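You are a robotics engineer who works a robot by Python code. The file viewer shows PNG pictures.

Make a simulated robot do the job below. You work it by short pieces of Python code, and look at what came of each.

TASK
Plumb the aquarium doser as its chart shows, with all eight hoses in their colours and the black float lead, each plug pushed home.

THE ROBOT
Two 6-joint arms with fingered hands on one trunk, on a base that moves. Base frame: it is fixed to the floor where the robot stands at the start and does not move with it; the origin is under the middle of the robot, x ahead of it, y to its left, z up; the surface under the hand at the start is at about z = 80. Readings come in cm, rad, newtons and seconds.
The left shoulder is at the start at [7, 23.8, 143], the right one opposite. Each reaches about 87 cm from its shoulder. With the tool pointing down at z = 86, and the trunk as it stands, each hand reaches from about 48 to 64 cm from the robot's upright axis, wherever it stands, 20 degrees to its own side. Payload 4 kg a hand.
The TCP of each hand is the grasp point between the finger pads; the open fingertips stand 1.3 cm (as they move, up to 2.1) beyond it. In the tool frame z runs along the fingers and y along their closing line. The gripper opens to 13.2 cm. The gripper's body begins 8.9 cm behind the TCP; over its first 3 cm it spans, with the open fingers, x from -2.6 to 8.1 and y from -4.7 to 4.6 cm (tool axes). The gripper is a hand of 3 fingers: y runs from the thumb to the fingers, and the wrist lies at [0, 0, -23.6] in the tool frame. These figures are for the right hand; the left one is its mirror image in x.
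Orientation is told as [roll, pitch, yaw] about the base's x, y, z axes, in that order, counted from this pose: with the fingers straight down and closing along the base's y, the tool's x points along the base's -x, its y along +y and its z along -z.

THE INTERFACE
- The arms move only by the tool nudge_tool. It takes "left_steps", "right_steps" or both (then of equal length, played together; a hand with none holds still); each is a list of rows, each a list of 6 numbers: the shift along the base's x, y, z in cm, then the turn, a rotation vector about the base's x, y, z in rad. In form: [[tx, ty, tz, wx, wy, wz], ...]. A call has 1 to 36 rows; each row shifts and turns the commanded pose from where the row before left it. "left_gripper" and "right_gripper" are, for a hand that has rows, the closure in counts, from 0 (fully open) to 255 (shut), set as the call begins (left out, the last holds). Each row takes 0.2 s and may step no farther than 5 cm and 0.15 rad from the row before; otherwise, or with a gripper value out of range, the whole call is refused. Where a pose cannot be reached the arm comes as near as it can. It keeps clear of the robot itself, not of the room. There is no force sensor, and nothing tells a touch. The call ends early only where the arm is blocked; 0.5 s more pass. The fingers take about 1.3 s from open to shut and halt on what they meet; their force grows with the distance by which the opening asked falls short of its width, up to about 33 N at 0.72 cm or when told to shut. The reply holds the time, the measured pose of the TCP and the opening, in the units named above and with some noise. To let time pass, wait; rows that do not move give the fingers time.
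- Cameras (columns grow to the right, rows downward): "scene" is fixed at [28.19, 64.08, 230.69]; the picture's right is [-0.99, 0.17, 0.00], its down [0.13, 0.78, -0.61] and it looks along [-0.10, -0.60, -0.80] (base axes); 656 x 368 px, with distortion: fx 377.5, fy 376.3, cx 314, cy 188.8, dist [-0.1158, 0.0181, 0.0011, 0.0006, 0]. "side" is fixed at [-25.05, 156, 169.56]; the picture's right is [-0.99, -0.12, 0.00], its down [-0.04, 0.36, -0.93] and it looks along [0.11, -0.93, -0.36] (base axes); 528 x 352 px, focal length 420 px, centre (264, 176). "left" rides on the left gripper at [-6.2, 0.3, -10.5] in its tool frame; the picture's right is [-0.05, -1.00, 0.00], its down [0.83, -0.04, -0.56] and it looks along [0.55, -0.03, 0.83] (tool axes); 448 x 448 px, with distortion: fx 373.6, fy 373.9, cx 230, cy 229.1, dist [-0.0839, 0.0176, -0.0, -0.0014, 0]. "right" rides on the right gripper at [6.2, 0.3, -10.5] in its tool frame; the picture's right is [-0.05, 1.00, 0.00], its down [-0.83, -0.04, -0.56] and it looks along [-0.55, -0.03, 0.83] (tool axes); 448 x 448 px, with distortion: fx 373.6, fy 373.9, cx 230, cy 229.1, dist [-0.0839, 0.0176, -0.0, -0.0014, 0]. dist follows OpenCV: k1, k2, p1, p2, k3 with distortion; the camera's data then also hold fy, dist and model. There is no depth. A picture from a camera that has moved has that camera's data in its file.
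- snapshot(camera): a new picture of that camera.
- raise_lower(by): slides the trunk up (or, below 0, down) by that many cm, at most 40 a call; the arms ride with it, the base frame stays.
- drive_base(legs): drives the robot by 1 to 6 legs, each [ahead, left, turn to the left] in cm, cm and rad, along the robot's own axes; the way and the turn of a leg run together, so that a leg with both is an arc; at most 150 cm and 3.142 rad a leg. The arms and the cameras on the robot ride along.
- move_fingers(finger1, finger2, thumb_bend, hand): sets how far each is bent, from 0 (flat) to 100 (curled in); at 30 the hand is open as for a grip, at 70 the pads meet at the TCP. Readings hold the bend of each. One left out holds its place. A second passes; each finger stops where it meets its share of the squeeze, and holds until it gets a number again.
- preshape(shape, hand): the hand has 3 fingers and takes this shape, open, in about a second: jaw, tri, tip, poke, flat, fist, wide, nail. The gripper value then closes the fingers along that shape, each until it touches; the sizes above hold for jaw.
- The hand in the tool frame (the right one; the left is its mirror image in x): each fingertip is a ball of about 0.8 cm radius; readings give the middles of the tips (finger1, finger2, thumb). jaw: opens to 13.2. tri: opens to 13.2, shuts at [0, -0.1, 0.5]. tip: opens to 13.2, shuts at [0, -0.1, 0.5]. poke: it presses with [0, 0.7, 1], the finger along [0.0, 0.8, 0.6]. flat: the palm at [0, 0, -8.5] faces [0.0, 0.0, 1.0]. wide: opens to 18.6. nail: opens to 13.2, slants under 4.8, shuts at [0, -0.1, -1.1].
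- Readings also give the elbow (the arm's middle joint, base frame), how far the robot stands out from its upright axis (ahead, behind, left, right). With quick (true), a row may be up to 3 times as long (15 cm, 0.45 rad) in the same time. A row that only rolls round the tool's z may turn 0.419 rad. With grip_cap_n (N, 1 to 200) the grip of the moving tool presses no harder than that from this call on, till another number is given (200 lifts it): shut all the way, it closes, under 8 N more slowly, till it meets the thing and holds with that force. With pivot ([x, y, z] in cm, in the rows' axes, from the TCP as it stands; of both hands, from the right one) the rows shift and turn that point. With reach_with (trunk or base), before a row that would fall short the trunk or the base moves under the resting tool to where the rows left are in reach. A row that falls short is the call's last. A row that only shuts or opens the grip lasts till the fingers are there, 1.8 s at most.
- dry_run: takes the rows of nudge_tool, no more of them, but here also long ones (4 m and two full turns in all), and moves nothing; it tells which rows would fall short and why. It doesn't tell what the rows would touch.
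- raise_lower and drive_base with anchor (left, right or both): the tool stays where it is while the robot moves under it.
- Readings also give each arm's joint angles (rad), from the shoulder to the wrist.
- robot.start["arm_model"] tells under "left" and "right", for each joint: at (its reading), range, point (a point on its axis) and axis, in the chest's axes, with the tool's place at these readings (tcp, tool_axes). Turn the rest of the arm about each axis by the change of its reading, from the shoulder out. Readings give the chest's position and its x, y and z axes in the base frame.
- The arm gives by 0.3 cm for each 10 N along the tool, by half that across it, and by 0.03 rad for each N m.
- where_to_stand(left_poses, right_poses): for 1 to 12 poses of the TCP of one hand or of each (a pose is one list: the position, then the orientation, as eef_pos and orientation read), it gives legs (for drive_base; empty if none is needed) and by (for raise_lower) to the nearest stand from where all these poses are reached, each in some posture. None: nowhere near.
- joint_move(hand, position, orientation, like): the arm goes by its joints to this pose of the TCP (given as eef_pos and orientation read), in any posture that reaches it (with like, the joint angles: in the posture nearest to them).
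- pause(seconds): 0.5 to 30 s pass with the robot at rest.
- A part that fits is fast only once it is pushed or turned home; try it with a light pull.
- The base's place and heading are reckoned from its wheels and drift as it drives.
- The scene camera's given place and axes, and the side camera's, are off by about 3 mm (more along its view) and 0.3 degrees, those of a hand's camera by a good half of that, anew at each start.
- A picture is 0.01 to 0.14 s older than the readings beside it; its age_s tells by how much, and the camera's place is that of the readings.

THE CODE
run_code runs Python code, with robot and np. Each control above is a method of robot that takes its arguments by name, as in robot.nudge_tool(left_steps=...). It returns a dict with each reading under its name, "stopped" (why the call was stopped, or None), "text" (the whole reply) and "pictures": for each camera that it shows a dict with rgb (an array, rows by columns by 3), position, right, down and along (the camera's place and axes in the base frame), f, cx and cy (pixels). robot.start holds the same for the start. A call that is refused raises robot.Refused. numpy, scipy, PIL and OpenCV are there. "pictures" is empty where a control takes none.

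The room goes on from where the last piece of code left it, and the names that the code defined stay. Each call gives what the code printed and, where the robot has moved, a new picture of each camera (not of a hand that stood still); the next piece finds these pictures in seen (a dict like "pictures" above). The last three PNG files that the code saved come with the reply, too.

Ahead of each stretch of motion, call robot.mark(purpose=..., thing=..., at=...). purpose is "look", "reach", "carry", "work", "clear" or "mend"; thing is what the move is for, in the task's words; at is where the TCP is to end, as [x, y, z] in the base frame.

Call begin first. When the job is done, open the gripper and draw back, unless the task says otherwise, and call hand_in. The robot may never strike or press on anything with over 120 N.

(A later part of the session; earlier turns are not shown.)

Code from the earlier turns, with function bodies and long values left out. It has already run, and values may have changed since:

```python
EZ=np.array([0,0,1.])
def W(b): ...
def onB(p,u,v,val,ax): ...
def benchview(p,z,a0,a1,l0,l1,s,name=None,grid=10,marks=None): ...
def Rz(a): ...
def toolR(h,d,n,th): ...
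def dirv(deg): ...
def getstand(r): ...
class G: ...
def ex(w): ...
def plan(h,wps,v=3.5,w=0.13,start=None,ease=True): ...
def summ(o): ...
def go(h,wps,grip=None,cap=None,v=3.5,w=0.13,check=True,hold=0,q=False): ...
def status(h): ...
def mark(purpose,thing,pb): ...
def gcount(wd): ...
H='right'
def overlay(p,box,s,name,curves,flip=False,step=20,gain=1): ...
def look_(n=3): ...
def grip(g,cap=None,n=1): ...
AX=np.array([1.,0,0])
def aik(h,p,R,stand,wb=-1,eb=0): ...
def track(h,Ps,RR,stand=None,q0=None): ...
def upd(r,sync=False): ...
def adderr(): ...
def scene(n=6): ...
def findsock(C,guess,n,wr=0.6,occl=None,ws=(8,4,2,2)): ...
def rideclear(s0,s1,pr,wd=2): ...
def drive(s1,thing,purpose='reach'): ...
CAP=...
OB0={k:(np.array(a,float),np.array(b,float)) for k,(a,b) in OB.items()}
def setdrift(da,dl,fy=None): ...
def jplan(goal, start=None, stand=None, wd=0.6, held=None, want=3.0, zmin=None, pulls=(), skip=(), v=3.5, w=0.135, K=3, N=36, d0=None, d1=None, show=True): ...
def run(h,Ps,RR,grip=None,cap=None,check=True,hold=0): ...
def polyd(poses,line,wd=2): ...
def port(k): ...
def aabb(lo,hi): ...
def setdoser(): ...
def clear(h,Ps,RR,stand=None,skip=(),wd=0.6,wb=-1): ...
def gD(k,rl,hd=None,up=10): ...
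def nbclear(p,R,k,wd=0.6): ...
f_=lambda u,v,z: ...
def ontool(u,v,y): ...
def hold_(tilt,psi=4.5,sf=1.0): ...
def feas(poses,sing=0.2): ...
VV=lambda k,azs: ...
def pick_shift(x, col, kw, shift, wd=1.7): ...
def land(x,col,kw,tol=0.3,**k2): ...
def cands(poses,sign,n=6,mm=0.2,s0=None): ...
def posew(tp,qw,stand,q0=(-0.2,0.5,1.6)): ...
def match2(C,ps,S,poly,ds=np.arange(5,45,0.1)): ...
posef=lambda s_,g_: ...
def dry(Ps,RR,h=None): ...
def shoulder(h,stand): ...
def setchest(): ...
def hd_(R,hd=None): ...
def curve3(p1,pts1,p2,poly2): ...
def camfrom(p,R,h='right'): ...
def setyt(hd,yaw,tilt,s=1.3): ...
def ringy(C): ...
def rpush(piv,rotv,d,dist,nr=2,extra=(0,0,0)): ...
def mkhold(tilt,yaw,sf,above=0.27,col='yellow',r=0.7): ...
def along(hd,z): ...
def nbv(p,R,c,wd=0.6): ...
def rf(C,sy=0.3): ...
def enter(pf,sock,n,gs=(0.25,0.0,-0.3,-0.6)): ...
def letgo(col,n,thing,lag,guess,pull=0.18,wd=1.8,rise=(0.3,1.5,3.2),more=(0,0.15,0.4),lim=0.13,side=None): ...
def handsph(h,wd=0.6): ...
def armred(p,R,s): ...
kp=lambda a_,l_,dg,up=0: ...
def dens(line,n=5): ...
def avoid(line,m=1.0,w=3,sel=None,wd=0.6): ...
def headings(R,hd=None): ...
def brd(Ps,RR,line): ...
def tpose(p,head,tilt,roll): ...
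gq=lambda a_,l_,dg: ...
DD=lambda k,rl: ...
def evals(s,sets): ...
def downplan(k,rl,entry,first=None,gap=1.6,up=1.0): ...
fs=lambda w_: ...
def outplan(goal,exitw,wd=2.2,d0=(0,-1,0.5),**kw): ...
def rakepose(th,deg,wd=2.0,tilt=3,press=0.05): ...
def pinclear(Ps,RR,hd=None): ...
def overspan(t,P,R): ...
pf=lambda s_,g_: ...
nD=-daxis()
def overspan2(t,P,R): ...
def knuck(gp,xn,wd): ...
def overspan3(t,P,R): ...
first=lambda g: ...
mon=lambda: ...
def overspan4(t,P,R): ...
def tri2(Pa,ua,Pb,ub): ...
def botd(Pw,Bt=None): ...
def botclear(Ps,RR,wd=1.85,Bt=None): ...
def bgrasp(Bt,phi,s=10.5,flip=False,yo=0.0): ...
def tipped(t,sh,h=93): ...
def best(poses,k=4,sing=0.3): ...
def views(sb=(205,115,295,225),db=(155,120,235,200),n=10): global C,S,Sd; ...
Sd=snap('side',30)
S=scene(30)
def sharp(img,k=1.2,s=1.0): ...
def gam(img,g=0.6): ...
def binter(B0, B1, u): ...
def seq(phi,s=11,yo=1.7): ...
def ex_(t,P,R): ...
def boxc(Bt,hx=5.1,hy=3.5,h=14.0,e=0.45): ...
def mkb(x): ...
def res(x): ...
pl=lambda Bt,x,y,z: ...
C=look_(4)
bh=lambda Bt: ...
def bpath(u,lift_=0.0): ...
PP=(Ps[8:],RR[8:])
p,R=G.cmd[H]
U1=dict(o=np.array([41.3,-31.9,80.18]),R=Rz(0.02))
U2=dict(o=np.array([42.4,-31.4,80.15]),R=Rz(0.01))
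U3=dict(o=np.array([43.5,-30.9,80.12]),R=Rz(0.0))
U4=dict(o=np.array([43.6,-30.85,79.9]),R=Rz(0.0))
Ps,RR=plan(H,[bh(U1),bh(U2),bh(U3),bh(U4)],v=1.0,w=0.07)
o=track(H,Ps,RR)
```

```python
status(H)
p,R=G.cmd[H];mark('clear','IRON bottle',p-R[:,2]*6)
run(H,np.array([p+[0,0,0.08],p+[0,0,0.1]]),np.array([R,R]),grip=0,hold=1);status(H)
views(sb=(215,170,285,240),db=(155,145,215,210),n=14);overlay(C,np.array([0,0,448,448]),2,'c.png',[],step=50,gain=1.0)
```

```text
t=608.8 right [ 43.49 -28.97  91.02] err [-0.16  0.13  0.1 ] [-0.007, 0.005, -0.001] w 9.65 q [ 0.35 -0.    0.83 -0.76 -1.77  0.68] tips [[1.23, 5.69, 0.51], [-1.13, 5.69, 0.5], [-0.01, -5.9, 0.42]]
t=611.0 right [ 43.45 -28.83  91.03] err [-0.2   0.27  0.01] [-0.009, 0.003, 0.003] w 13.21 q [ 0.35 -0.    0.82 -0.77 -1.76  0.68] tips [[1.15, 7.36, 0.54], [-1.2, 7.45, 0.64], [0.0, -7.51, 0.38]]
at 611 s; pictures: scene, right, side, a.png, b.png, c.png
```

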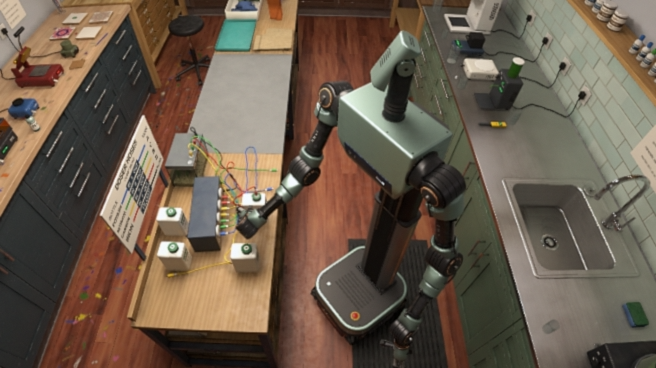

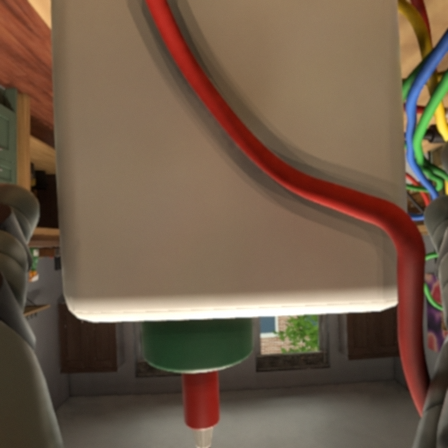

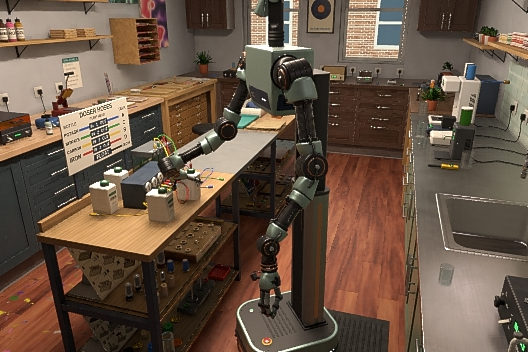

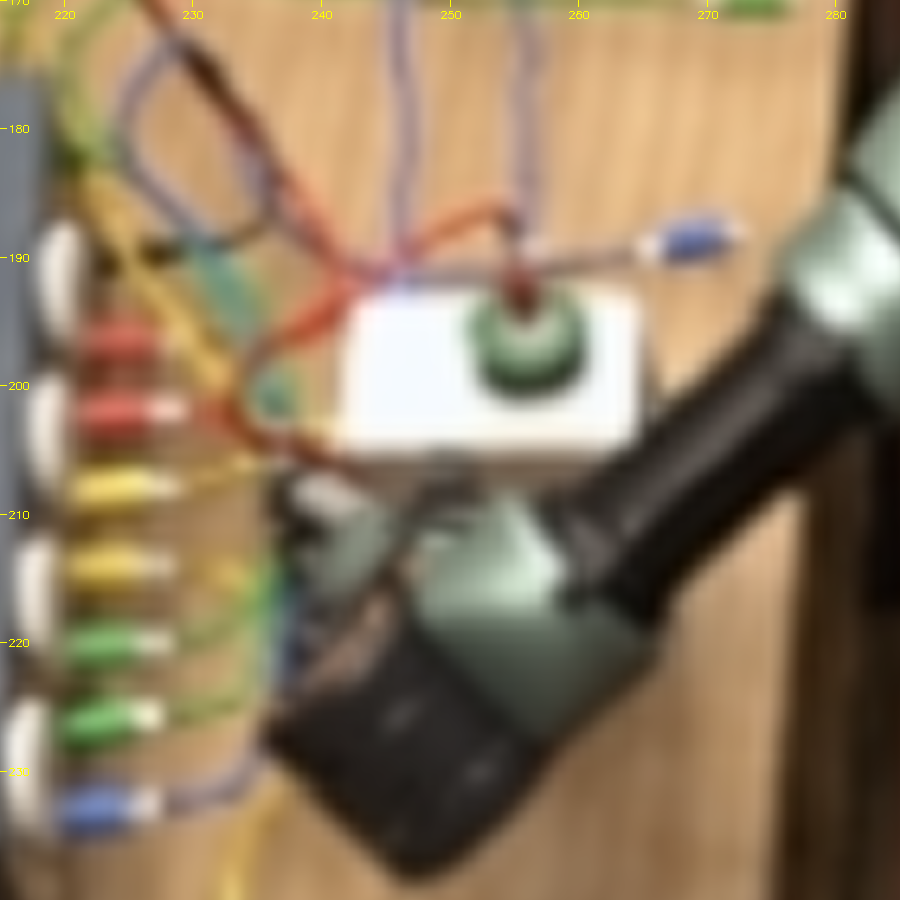

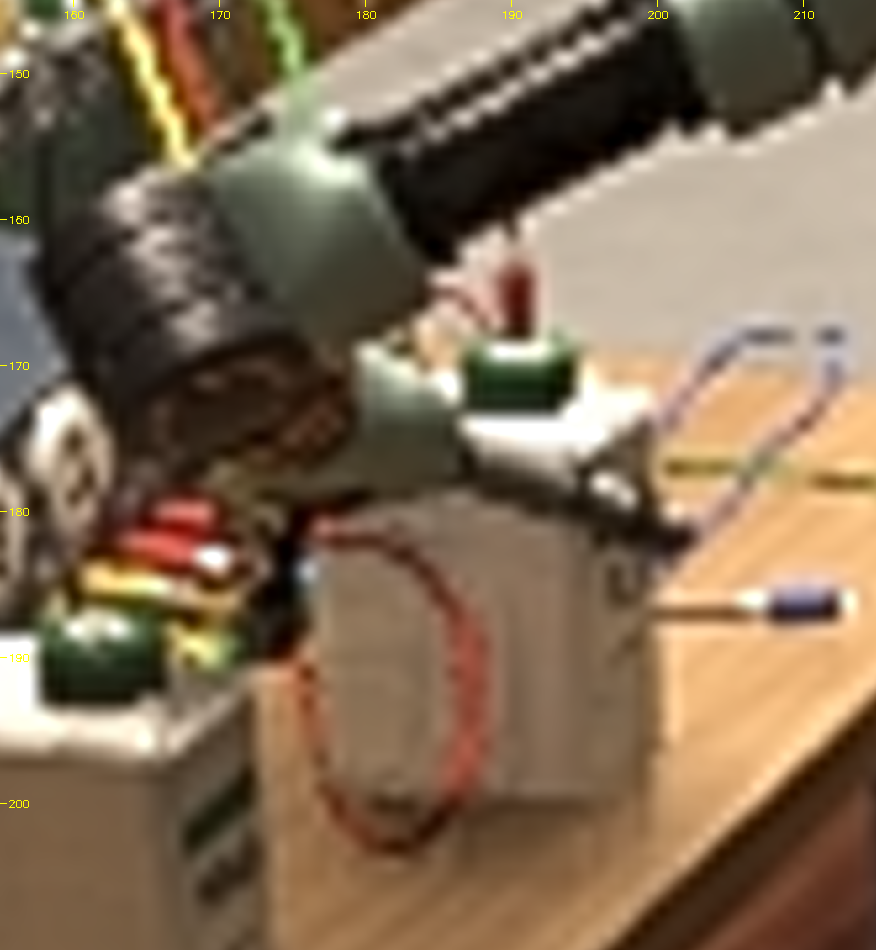

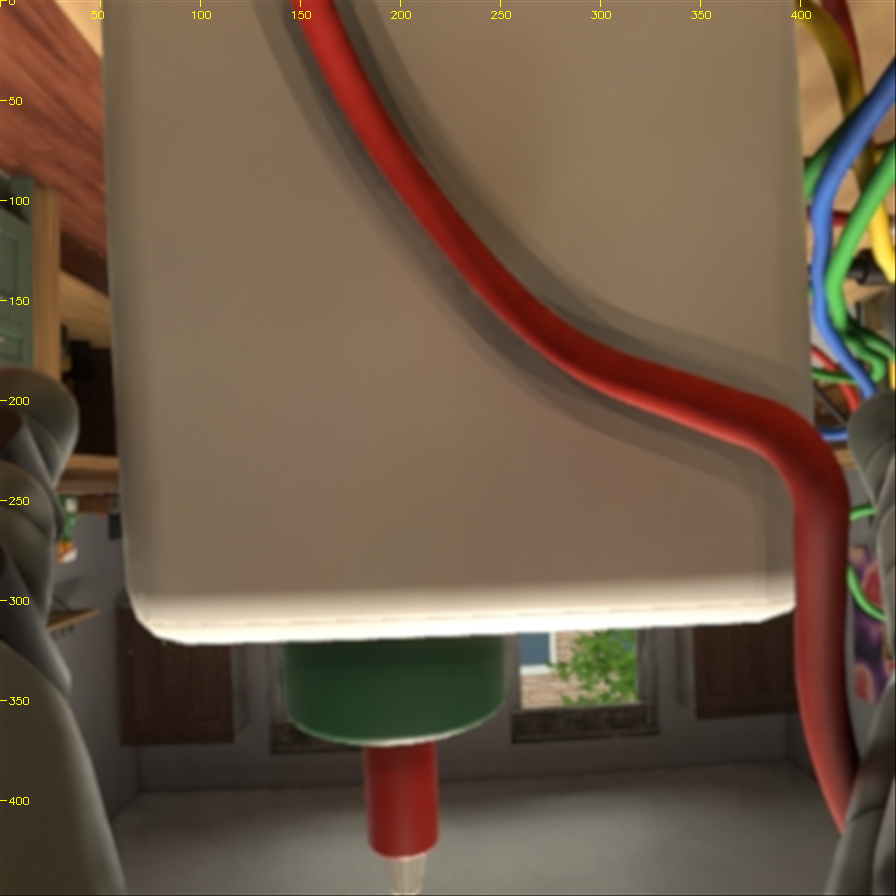

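```python
p,R=G.cmd[H];w_=-R[:,2];print(w_)
rot=lambda d:ex(AX*np.radians(d))@R
print((-rot(10)[:,2]).round(2))
wps=[(p+w_*3.0,R),(p+w_*6+[0,0,0.3],rot(8)),(p+np.array([-0.7,8.2,6.8]),rot(20))]
Ps,RR=plan(H,wps,v=1.6,w=0.1);o=track(H,Ps,RR);print(summ(o));setdrift(0.2,-1.2)
BOTU=dict(o=np.array([43.5,-30.9,80.]),R=np.eye(3))
print(clear(H,Ps,RR,skip=('pI','FR','cFR'),wd=13.2),botclear(Ps,RR,13.2,BOTU).T[0]);print(np.array([a[0] for a in o]).round(2))
if min(a[1] for a in o)>0.06 and dry(Ps,RR):
    run(H,Ps,RR);status(H);views(sb=(205,165,295,250),db=(145,135,225,215),n=14);overlay(C,np.array([0,0,448,448]),2,'c.png',[],step=50,gain=1.0)
```

```text
[0.   0.81 0.59]
[0.   0.69 0.72]
rows 8 minmargin 0.07@7 maxstep 0.12 endq [ 0.25 -0.05  1.37 -0.57 -1.93  0.5 ] elbowz 119
{'FL': (2.8, 2, 39), 'cFL': (3.1, 4, 39), 'heads': (3.22, 1, 6)} [1.6 1.6 2.2 3.2 4.5 5.7 7.  7.5]
[[ 0.36 -0.01  0.82 -0.76 -1.77  0.68]
 [ 0.38 -0.02  0.83 -0.78 -1.8   0.67]
 [ 0.36 -0.03  0.92 -0.76 -1.83  0.64]
 [ 0.33 -0.04  1.04 -0.73 -1.85  0.59]
 [ 0.3  -0.04  1.14 -0.69 -1.88  0.56]
 [ 0.28 -0.05  1.24 -0.64 -1.9   0.53]
 [ 0.26 -0.05  1.33 -0.59 -1.92  0.51]
 [ 0.25 -0.05  1.37 -0.57 -1.93  0.5 ]]
t=613.0 right [ 42.89 -20.87  97.76] err [-0.06  0.03 -0.06] [0.0, -0.002, 0.001] w 13.21 q [ 0.25 -0.06  1.38 -0.58 -1.93  0.49] tips [[1.15, 7.36, 0.54], [-1.2, 7.45, 0.64], [0.0, -7.51, 0.38]]
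at 613 s; pictures: scene, right, side, a.png, b.png, c.png
```

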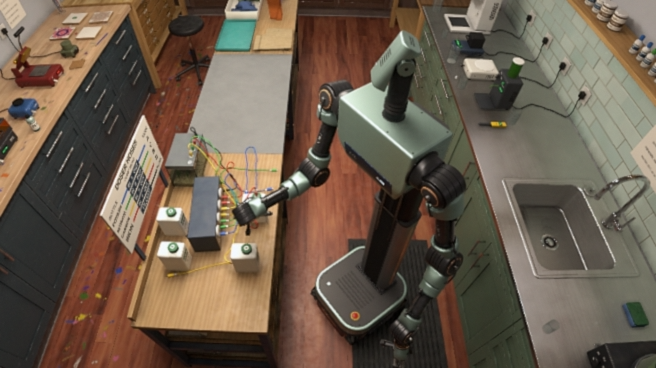

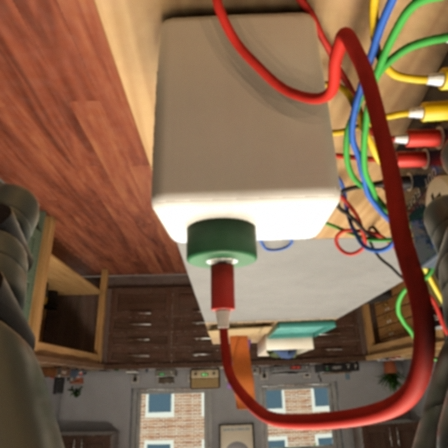

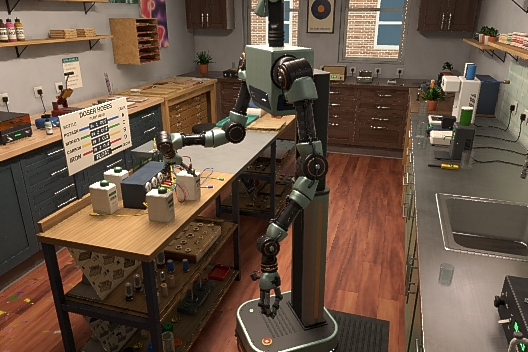

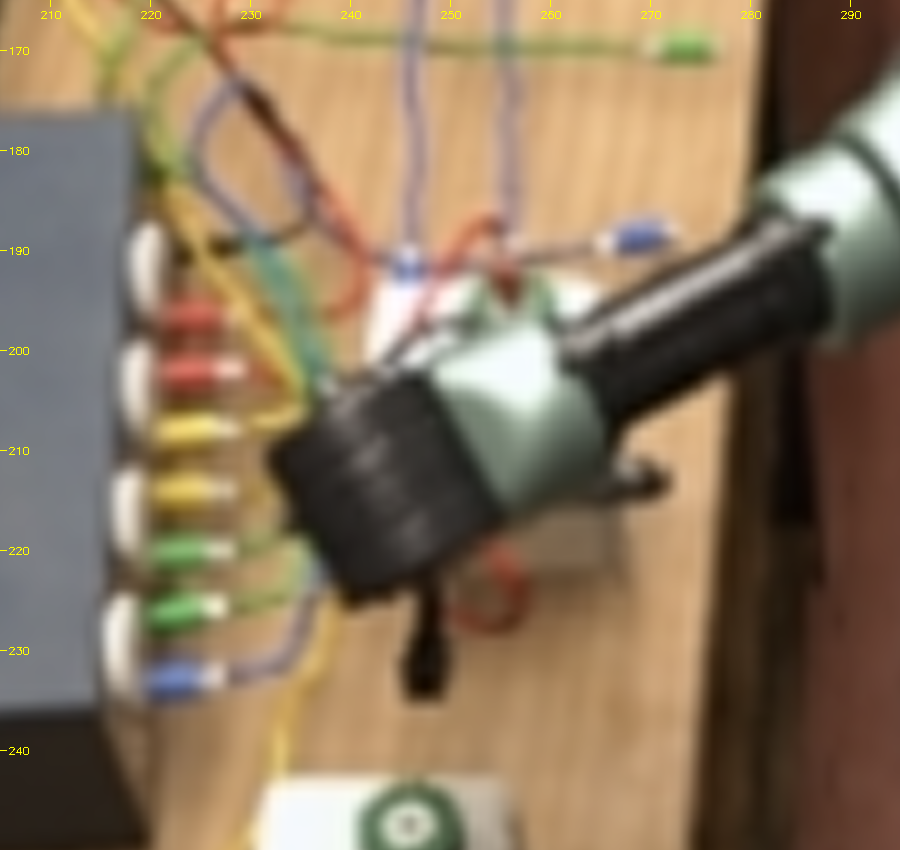

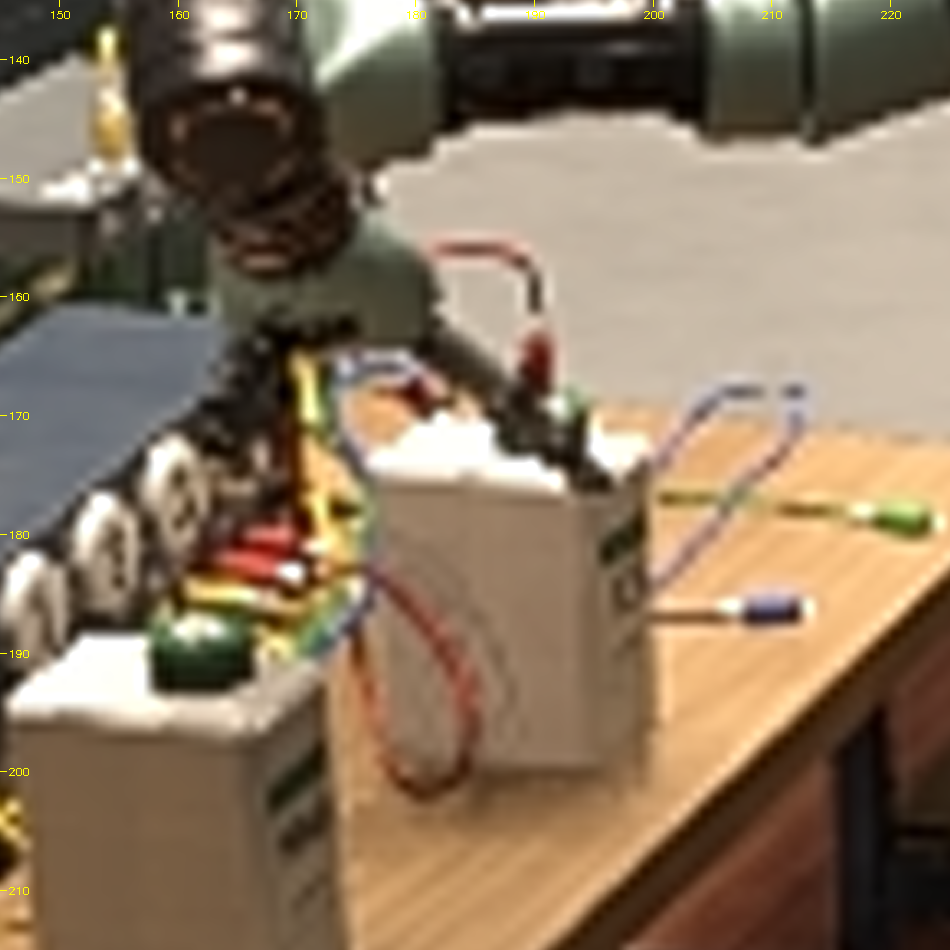

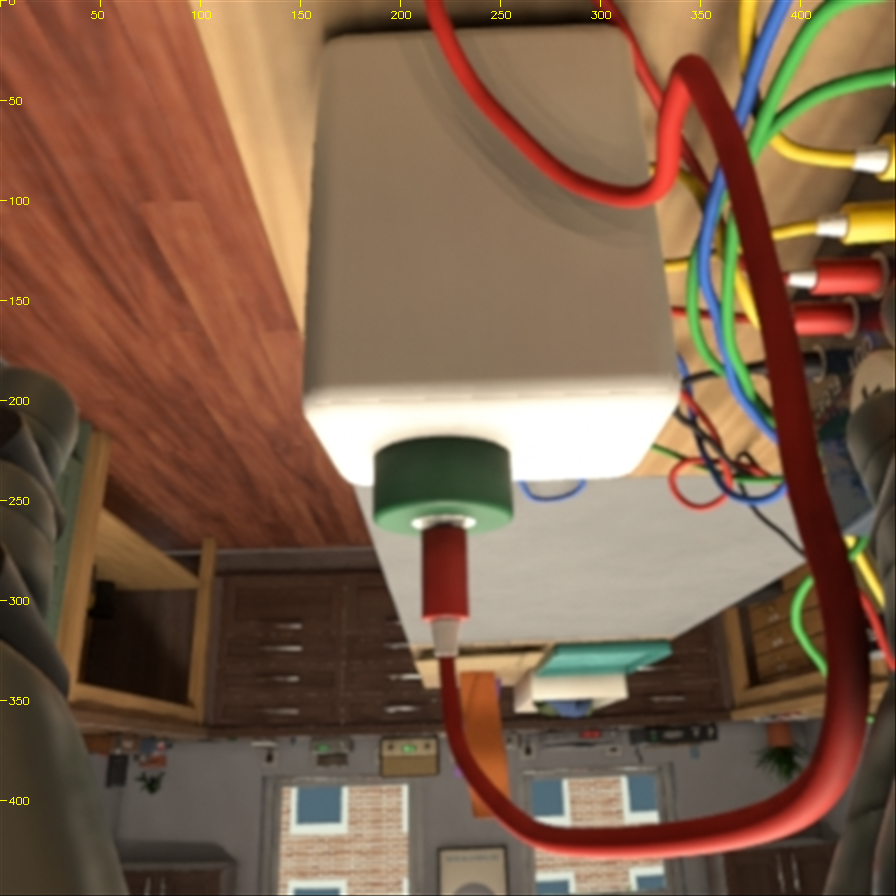

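```python
p,R=G.cmd[H];rot=lambda d:ex(AX*np.radians(d))@R
wps=[(p+[-0.3,0.5,4],rot(12)),(p+[-1.5,0,9],rot(26)),(p+[-3,-1,12.5],rot(34))]
Ps,RR=plan(H,wps,v=2.4,w=0.12);o=track(H,Ps,RR);print(summ(o));print(np.array([a[0] for a in o]).round(2))
if min(a[1] for a in o)>0.04 and dry(Ps,RR):
    run(H,Ps,RR);status(H);views(sb=(205,165,295,250),db=(145,125,225,215),n=14);overlay(C,np.array([0,0,448,448]),2,'c.png',[],step=50,gain=1.0)
```

```text
rows 7 minmargin -0.13@4 maxstep 0.23 endq [ 0.03  0.45  2.13  0.52 -2.09  0.86] elbowz 118
[[ 0.23 -0.03  1.46 -0.51 -1.96  0.48]
 [ 0.2   0.01  1.61 -0.39 -2.02  0.46]
 [ 0.17  0.07  1.75 -0.23 -2.07  0.49]
 [ 0.13  0.15  1.88 -0.04 -2.11  0.55]
 [ 0.1   0.26  1.99  0.18 -2.13  0.66]
 [ 0.06  0.38  2.08  0.41 -2.12  0.79]
 [ 0.03  0.45  2.13  0.52 -2.09  0.86]]
at 613 s; pictures: none, as the robot has not moved
```

```python
rot2=lambda d,e:ex(np.array([0,1.,0])*np.radians(-e))@ex(AX*np.radians(d))@R
wps=[(p+[0,0.5,2.5],rot2(15,3)),(p+[-0.3,0.3,6],rot2(32,12)),(p+[-1,-0.5,11],rot2(46,24))]
Ps,RR=plan(H,wps,v=2.4,w=0.13);o=track(H,Ps,RR);print(summ(o));print(np.array([a[0] for a in o]).round(2));print(RR[-1][:,2],clear(H,Ps,RR,skip=('pI','FR','cFR'),wd=13.2))
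if min(a[1] for a in o)>0.04 and dry(Ps,RR):
    run(H,Ps,RR);status(H);views(sb=(205,165,295,250),db=(145,125,225,215),n=14);overlay(C,np.array([0,0,448,448]),2,'c.png',[],step=50,gain=1.0)
```

```text
rows 9 minmargin 0.06@1 maxstep 0.15 endq [-0.33  0.61  2.31  0.36 -1.45  0.94] elbowz 118
[[ 0.22 -0.04  1.45 -0.52 -1.94  0.49]
 [ 0.17  0.    1.59 -0.4  -1.94  0.49]
 [ 0.12  0.05  1.72 -0.26 -1.94  0.51]
 [ 0.06  0.11  1.84 -0.15 -1.9   0.55]
 [-0.01  0.18  1.96 -0.01 -1.85  0.61]
 [-0.09  0.27  2.07  0.11 -1.78  0.68]
 [-0.17  0.37  2.17  0.22 -1.68  0.76]
 [-0.28  0.52  2.27  0.32 -1.53  0.87]
 [-0.33  0.61  2.31  0.36 -1.45  0.94]]
[ 0.4   0.21 -0.89] {}
t=615.3 right [ 42.1  -21.4  108.79] err [ 0.15 -0.   -0.03] [-0.001, 0.0, -0.002] w 13.21 q [-0.32  0.59  2.32  0.35 -1.47  0.93] tips [[1.15, 7.36, 0.54], [-1.2, 7.45, 0.64], [0.0, -7.51, 0.38]]
at 615 s; pictures: scene, right, side, a.png, b.png, c.png
```

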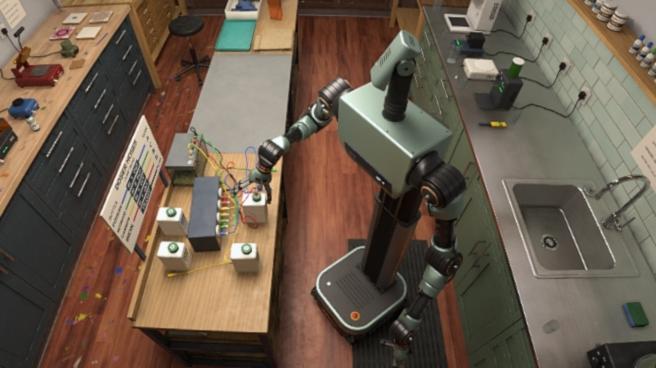

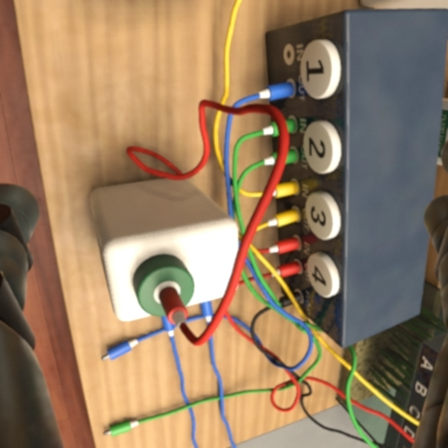

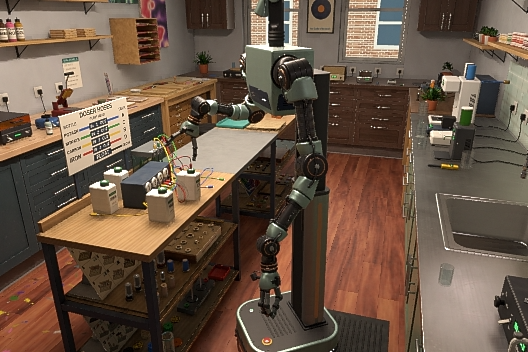

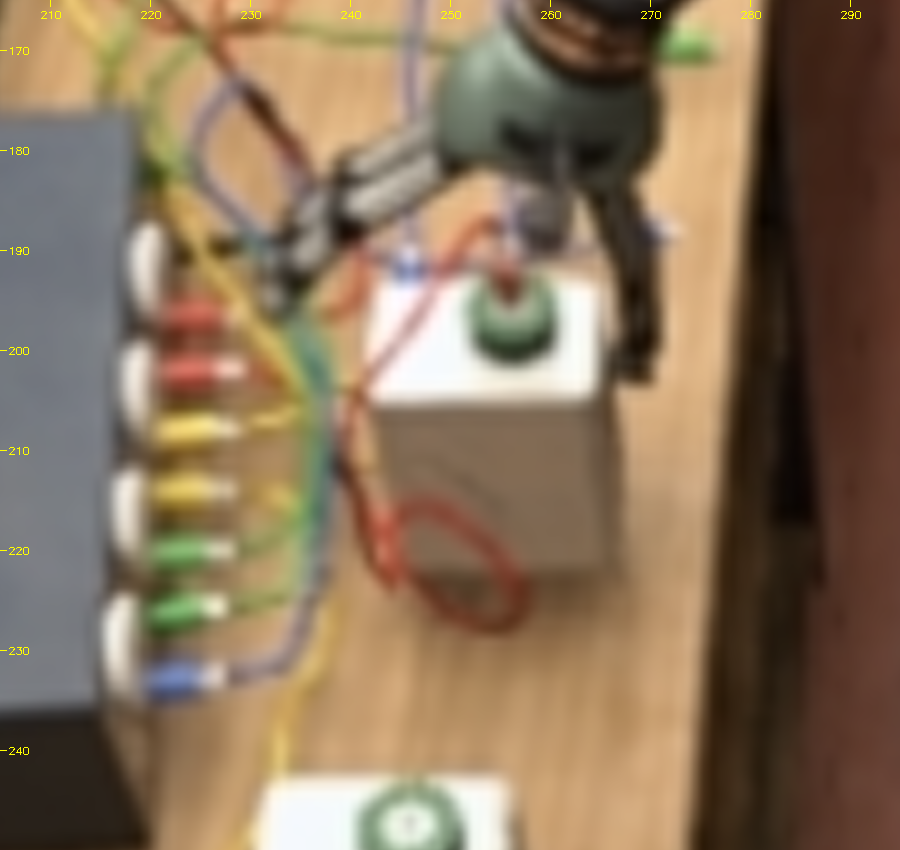

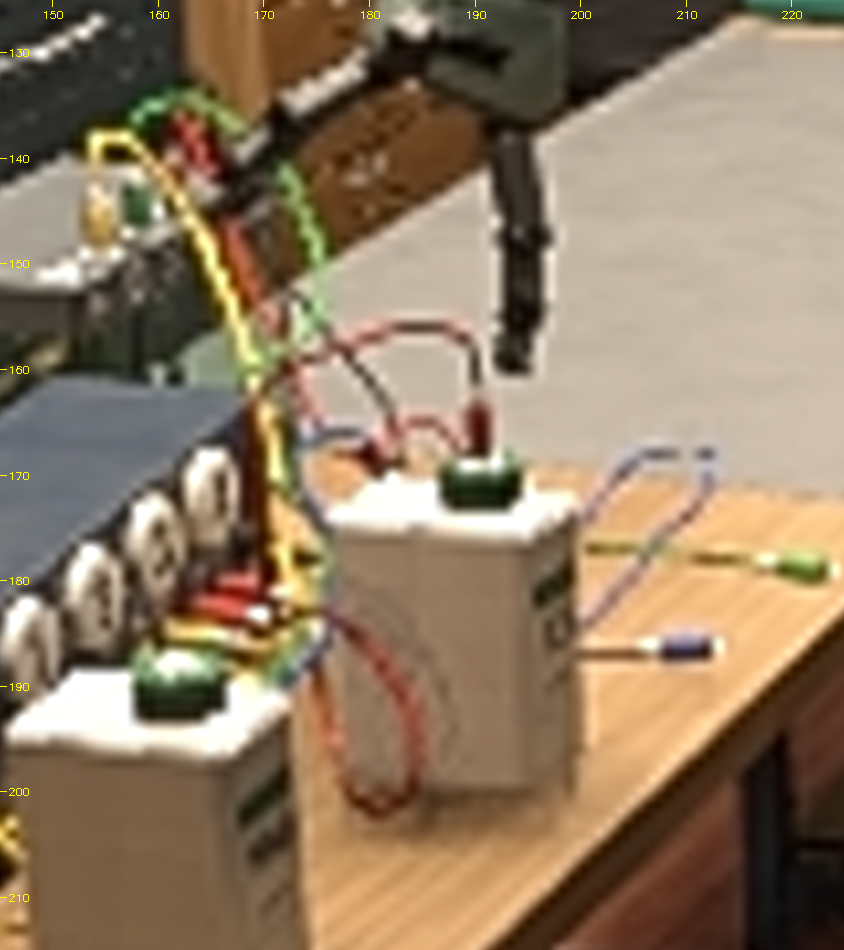

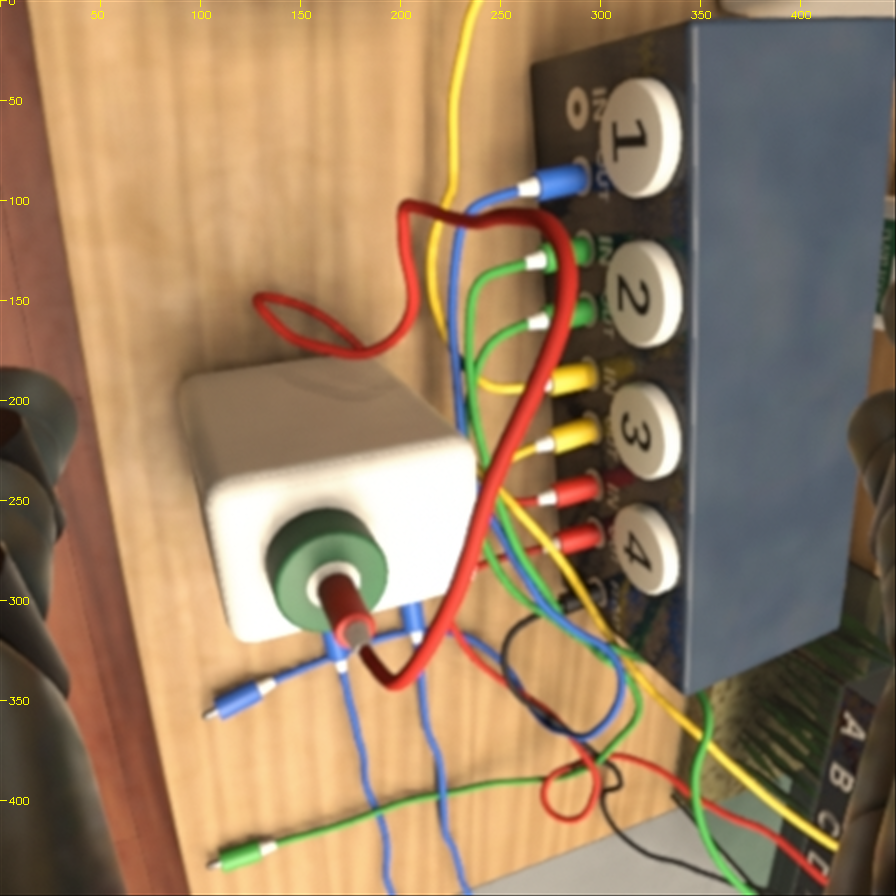

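```python
C=look_(8)
# odometry offset from the IRON cap ring and IN1
s_i,E=findsock(C,onB(C,288,53,85.2,2),nD,wr=0.0);print('in1',s_i,port('in1'))
print('iron ring',onB(C,166,293,96.3,2),'scene',onB(S,256.2,195.3,96.3,2))
for nm,uv,z in [('b1F rear',(170,328),81.0),('b1F cone',(171,337),80.9),('b1B rear',(208,315),81.0),('b1B cone',(209,324),80.9),('F@green',(186,408),80.25),('B@green',(221,397),80.6),('F',(194,445),80.25),('B',(231,445),80.25),('b2 sh',(110,353),80.7),('b2 rear',(130,344),80.7),('g sh',(111,431),80.7),('g rear',(131,425),80.7)]:
    print(nm,onB(C,*uv,z,2))
for uv in [(246,160),(245.3,151),(247,147.5),(250.5,146),(254,148),(256,153),(256.3,158),(255.3,165)]: print('scene',onB(S,*uv,80.25,2))
hp=[(180,322),(190,337),(199,342),(212,332),(230,297),(245,255),(265,205),(282,160),(284,130),(275,111),(255,108),(225,108),(202,103),(205,135),(204,160),(192,174),(175,175),(150,167),(130,150)]
sidep=[(190.5,162),(190,158.5),(187,156.3),(183,156),(178,157.5),(173,159.5),(169.5,162),(169,168),(169.5,176),(171,181),(175,183),(180,186),(184,191),(185,197),(183,201),(180,202)]
Csc=dict(C,position=np.array(C['position'])-W(np.array([0.0,-1.2,0])));cc=curve3(Csc,hp,Sd,sidep);print(cc)
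```

```text
ring [ 58.5  -15.12  85.26   0.99] by radius [ 58.21 -15.15  85.73] res 0.07 n 48
in1 [ 58.5  -15.12  85.26] [ 58.06 -14.35  85.25]
iron ring [ 41.65 -31.29  96.3 ] scene [ 41.86 -29.31  96.3 ]
b1F rear [ 44.39 -45.43  81.  ]
b1F cone [ 44.37 -46.87  80.9 ]
b1B rear [ 49.43 -45.1   81.  ]
b1B cone [ 49.49 -46.58  80.9 ]
F@green [ 45.19 -60.17  80.25]
B@green [ 50.45 -60.09  80.6 ]
F [ 45.63 -68.23  80.25]
B [ 51.62 -71.57  80.25]
b2 sh [ 36.87 -46.82  80.7 ]
b2 rear [ 39.35 -46.34  80.7 ]
g sh [ 34.76 -59.14  80.7 ]
g rear [ 37.4  -59.28  80.7 ]
scene [ 52.73 -64.11  80.25]
scene [ 53.9  -70.62  80.25]
scene [ 53.28 -73.23  80.25]
scene [ 51.49 -74.37  80.25]
scene [ 49.39 -72.88  80.25]
scene [ 47.91 -69.19  80.25]
scene [ 47.37 -65.58  80.25]
scene [ 47.39 -60.65  80.25]
[[ 41.  -28.3 102.6   0. ]
 [ 41.6 -29.9 102.1   0.3]
 [ 42.2 -30.7 101.7   0.1]
 [ 42.7 -29.4 102.8   0. ]
 [ 43.4 -26.5 104.2   0. ]
 [ 44.2 -24.3 104.4   0. ]
 [ 52.2 -26.7  91.6   0. ]
 [ 46.9 -20.  103.5   0. ]
 [ 47.1 -18.6 103.4   0.1]
 [ 46.3 -17.6 103.8   0. ]
 [ 47.  -17.7 100.4   0. ]
 [ 47.1 -17.9  95.9   0. ]
 [ 41.9 -16.9 106.5   0. ]
 [ 46.7 -19.9  92.5   0. ]
 [ 41.9 -19.  106.2   0. ]
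 [ 46.3 -23.4  89.9   0. ]
 [ 40.6 -19.3 106.6   0. ]
 [ 44.6 -24.2  80.8   0. ]
 [ 39.1 -18.1 107.3   0. ]]
at 615 s; pictures: none, as the robot has not moved
```

```python
RED1=np.array([(42,-29.3,100),(42.2,-29.5,102.5),(43.6,-26,104.2),(45.5,-22.5,104),(47,-19.5,102.5),(47,-17.7,100),(47.1,-17.7,95),(46.7,-18,91.5),(46.5,-22,90),(46,-24,88),(44,-23.5,82),(45,-22,80.3),(48,-26,82),(52,-31,85)],float)
for k in ('FR','cFR'): OB0[k]=(OB0[k][0]+[-1.1,0,0],OB0[k][1]+[-1.1,0,0])
OB0['pI']=(np.array([40.5,-31,96.]),np.array([48,-17,104.6]));CAP['IRON']=np.array([41.9,-29.3,96.3])
setdrift(0.1,-2.0);so=np.array([-0.8,-2.0,0])
def cordpose(c,deg,z=80.0,tilt=0): 
    R_=toolR(H,dirv(deg),EZ,np.radians(tilt));return np.array([c[0],c[1],z+0.87-1.15]),R_
dragF=lambda hd:[cordpose((45.4,-64),hd),cordpose((43,-87),hd-5),(cordpose((43,-87),hd-5)[0]+[0,0,3],cordpose((43,-87),hd-5)[1])]
dr=np.zeros(3);pickF=gq(43.5,-65,86)
hi=[tpose((61,-15,104),4,0,0)]
for hd in (92,272):
    print('drag',hd);best(dragF(hd)+pickF,k=3,sing=0.25)
    print('all');best(dragF(hd)+pickF+gD('in1',14)[:2],k=3,sing=0.25)
print('pick+in1');best(pickF+gD('in1',14)[:2],k=3,sing=0.25)
```

```text
drag 92
   [  2.  -52.  149.    0.6] 0.31 52.0 [[-0.32, 0.26, 1.48, 0.27, -1.16, -2.6], [-0.54, 0.49, 1.74, 0.57, -1.08, -2.52]]
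   [  0.  -52.  149.    0.7] 0.28 52.0 [[-0.37, 0.37, 1.48, 0.38, -1.11, -2.51], [-0.63, 0.61, 1.72, 0.67, -0.97, -2.42]]
   [ -4.  -55.  149.    0.7] 0.31 54.0 [[-0.22, 0.35, 1.36, 0.37, -1.15, -2.55], [-0.47, 0.57, 1.64, 0.66, -1.07, -2.47]]
all
 none; best [ -14. -106.  119.    1.] -0.05
drag 272
   [ -2.  -46.  149.    0.7] 0.3 46.0 [[-0.42, 0.52, 1.42, 0.55, -1.01, 0.58], [-0.7, 0.78, 1.63, 0.88, -0.81, -2.49]]
   [ -4.  -46.  149.    0.7] 0.28 45.0 [[-0.37, 0.53, 1.37, 0.58, -1.02, 0.55], [-0.65, 0.79, 1.58, 0.92, -0.84, -2.53]]
   [  2.  -46.  149.    0.6] 0.31 47.0 [[-0.41, 0.41, 1.49, 0.41, -1.08, 0.53], [-0.66, 0.66, 1.71, 0.73, -0.93, -2.53]]
all
 none; best [ -14. -106.  119.    1.] -0.05
pick+in1
   [ -8.  -22.  144.    0.7] 0.17 38.0 [[-0.62, 0.95, 0.81, 1.86, -0.77, 2.67], [0.36, 0.09, 1.07, -0.18, -1.45, -1.07]]
at 615 s; pictures: none, as the robot has not moved
```

```python
dragF=[cordpose((46.6,-69),94),cordpose((41,-92),84),(cordpose((41,-92),84)[0]+[0,0,3],cordpose((41,-92),84)[1])]
pickF=gq(42.5,-65,85)+gq(43.5,-70,85)
best(dragF+pickF,k=4,sing=0.25)
A=tpose((49,-27,111),325,18,-8);print(aik(H,A[0],A[1],getstand(G.r),-1)[:2])
Ps,RR=plan(H,[A],v=3.0,w=0.14);o=track(H,Ps,RR);print(summ(o),polyd(list(zip(Ps,RR)),RED1+so,13.2),clear(H,Ps,RR,wd=13.2,skip=('pI',)))
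```

```text
[  0.  -55.  149.    0.6] 0.3 54.0 [[-0.26, 0.34, 1.41, 0.35, -1.15, -2.67], [-0.53, 0.56, 1.69, 0.65, -1.05, -2.52]]
   [  2.  -55.  149.    0.6] 0.29 55.0 [[-0.32, 0.32, 1.46, 0.33, -1.14, -2.65], [-0.58, 0.55, 1.73, 0.62, -1.03, -2.5]]
   [ -4.  -58.  149.    0.6] 0.3 56.0 [[-0.11, 0.3, 1.28, 0.32, -1.18, -2.7], [-0.37, 0.51, 1.6, 0.62, -1.14, -2.57]]
   [ -6.  -58.  149.    0.7] 0.3 56.0 [[-0.16, 0.41, 1.27, 0.45, -1.13, -2.64], [-0.46, 0.63, 1.58, 0.74, -1.03, -2.49]]
(array([-0.04,  0.67,  2.11,  0.4 , -1.79, -0.09]), np.float64(0.21812547798202453))
rows 9 minmargin 0.21@0 maxstep 0.14 endq [-0.04  0.67  2.11  0.4  -1.79 -0.09] elbowz 124 [9.  7.6 6.3 5.3 4.9 5.1 5.9 7.2 7.8] {}
at 615 s; pictures: none, as the robot has not moved
```

```python
mark('reach','second blue hose',(46.6,-69,80))
s1=np.array([-4,-58,149.4,0.6])
print(rideclear(getstand(G.r),s1,(Ps[-1],RR[-1])))
if dry(Ps,RR):
    r=robot.preshape(shape='nail',hand='right');upd(r)
    run(H,Ps,RR,grip=gcount(1.8));status(H)
    drive(s1,'second blue hose',None);setchest();status(H)
    S=scene(8);benchview(S,80.4,30,85,-100,-5,10,'a.png',grid=5)
```

```text
({}, 'base front 24.5', 'left hand', array([-8.73, -4.9 , 72.13]))
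t=618.4 right [ 49.   -26.87 111.09] err [0.   0.13 0.09] [0.001, 0.004, -0.001] w 2.32 q [-0.03  0.65  2.11  0.39 -1.8  -0.1 ] tips [[1.24, 1.75, -1.09], [-1.17, 1.71, -1.08], [0.0, -2.27, -1.22]]
stand [ -4.35 -58.06 149.11   0.6 ] t 621.5 hand [ 56.15 -66.87 110.89]
t=621.5 right [ 56.15 -66.87 110.89] err [0. 0. 0.] [0.0, 0.0, 0.0] w 1.84 q [-0.03  0.66  2.11  0.4  -1.8  -0.1 ] tips [[1.24, 1.75, -1.09], [-1.17, 1.71, -1.08], [-0.06, -1.79, -1.18]]
at 622 s; pictures: scene, right, left, side, a.png
```

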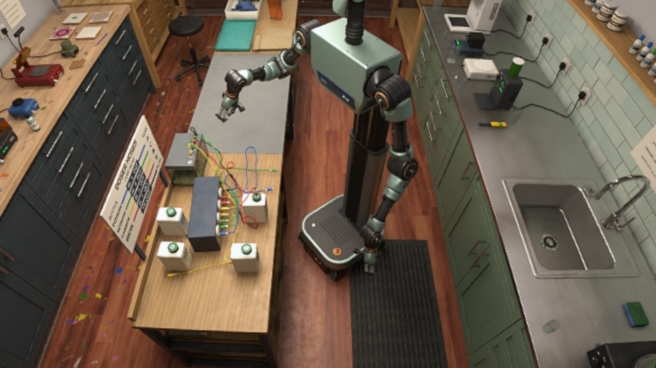

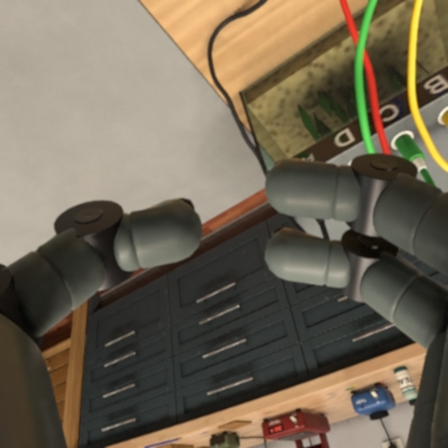

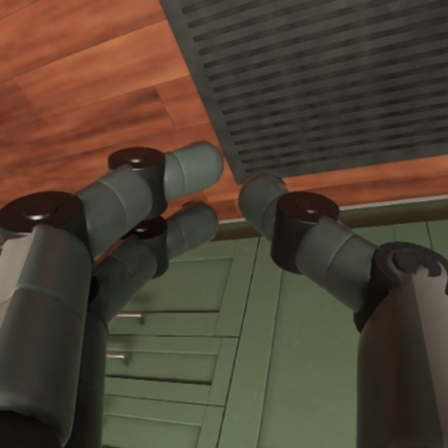

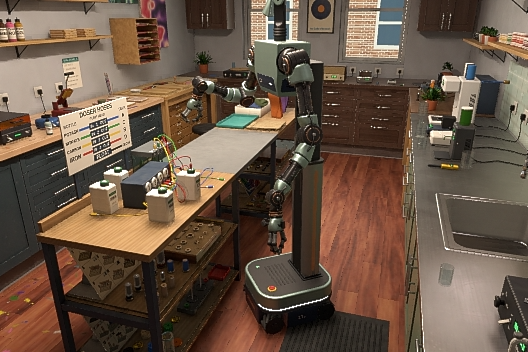

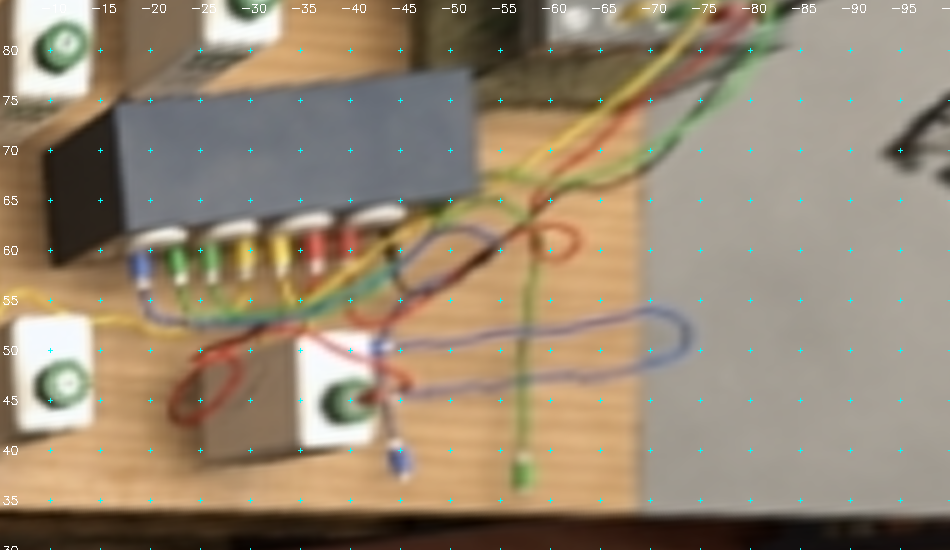

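```python
hov=cordpose((46.2,-68.5),94);hov=(hov[0]+[0,0,4],hov[1]);G.errs=[]
Ps,RR=jplan(hov,wd=1.8,d1=(0,0,-1),v=3.8,w=0.14)
if dry(Ps,RR):
    run(H,Ps,RR,grip=gcount(1.4));status(H);adderr();C=look_(4);overlay(C,np.array([0,0,448,448]),2,'a.png',[],step=50)
```

```text
rows 18 minmargin 0.23@0 maxstep 0.17 endq [-0.17  0.34  1.47  0.34 -1.3  -2.64] elbowz 119 {'blk': (1.2, 17, 18)} rot 131 of 131 
   [[56, -67, 110], [54, -67, 107], [53, -67, 104], [51, -67, 101], [49, -67, 98], [47, -68, 96], [46, -68, 92], [46, -68, 88], [46, -69, 85]]
t=625.7 right [ 46.12 -68.51  83.64] err [-0.08 -0.01 -0.08] [0.003, 0.002, -0.002] w 1.32 q [-0.16  0.34  1.46  0.35 -1.29 -2.65] tips [[1.21, 1.53, -1.07], [-1.12, 1.4, -1.04], [-0.01, -1.56, -1.21]]
at 626 s; pictures: scene, right, side, a.png
```

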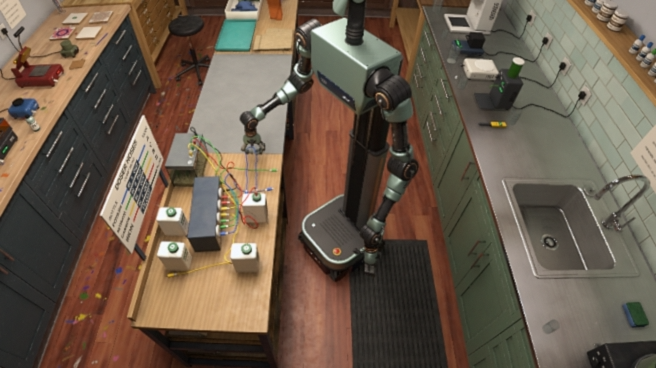

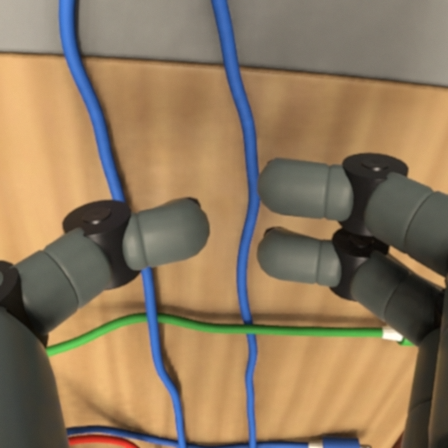

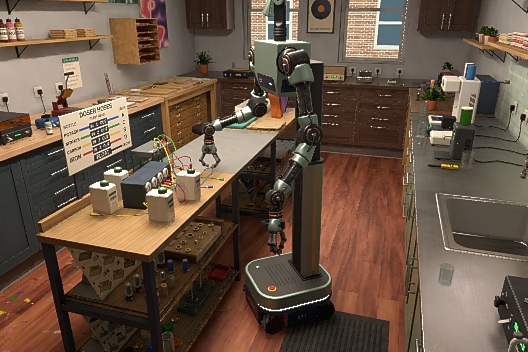

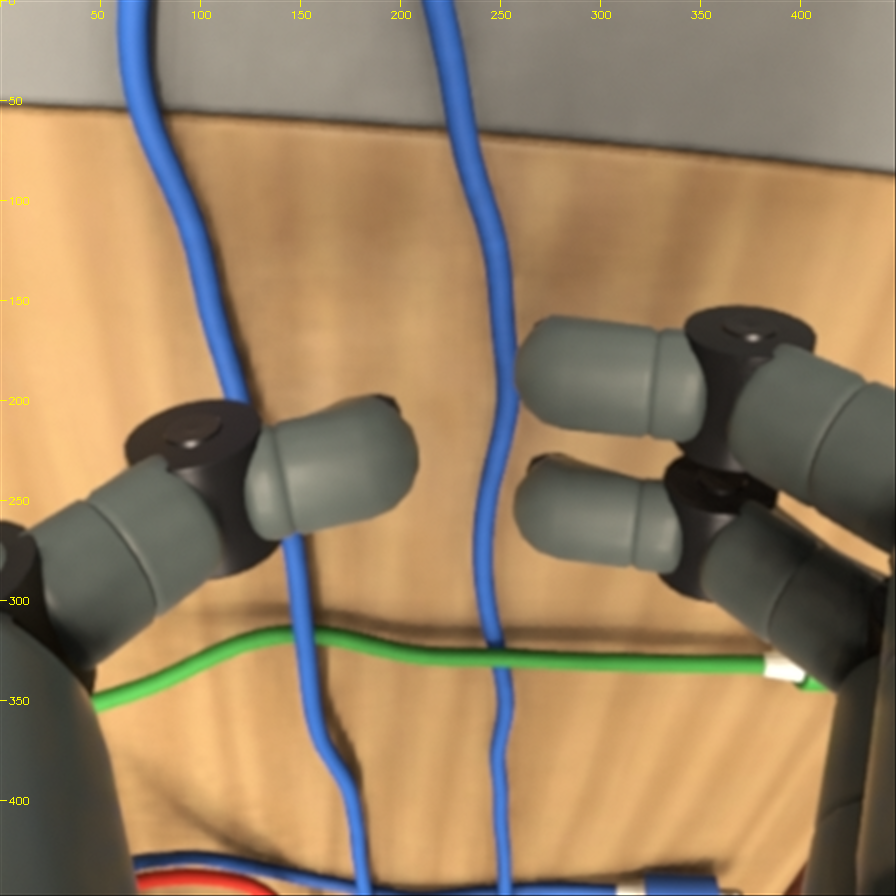

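```python
pts=[onB(C,*uv,80.23,2) for uv in [(229,62),(240,95),(249,130),(252,165),(253,195)]];print(np.round(pts,2));print('seam',onB(C,229,66,80,2),'green',onB(C,249,329,80.65,2),'B',onB(C,97,110,80.23,2))
c=np.mean(pts[1:4],0);d=pts[3]-pts[1];deg=np.degrees(np.arctan2(d[1],d[0]));print(c,deg)
gp=cordpose(c,deg);gp=(gp[0]-[0,0,0.1]-G.off*[1,1,0],gp[1])
go(H,[(gp[0]+[0,0,1.2],gp[1]),gp],v=1.5);grip(255,6)
C=look_(4);overlay(C,np.array([100,100,400,350]),3,'a.png',[],step=50)
```

```text
[[ 46.36 -72.42  80.23]
 [ 45.94 -71.29  80.23]
 [ 45.55 -69.97  80.23]
 [ 45.36 -68.53  80.23]
 [ 45.25 -67.16  80.23]]
seam [ 46.36 -72.24  80.  ] green [ 45.05 -59.31  80.65] B [ 51.28 -70.67  80.23]
[ 45.62 -69.93  80.23] 101.76583388051621
t=626.8 right [ 45.62 -69.7   79.8 ] err [-0.08  0.22  0.18] [0.005, 0.001, -0.007] w 1.32 q [-0.14  0.32  1.3   0.35 -1.16 -2.83] tips [[1.21, 1.53, -1.07], [-1.12, 1.4, -1.04], [-0.01, -1.56, -1.21]]
t=627.5 right [ 45.58 -69.69  79.8 ] err [-0.12  0.23  0.18] [0.006, 0.001, -0.007] w 0.11 q [-0.14  0.32  1.3   0.34 -1.16 -2.83] tips [[1.22, 0.81, -1.06], [-1.19, 0.75, -1.15], [-0.03, -0.95, -1.26]]
at 628 s; pictures: scene, right, side, a.png
```

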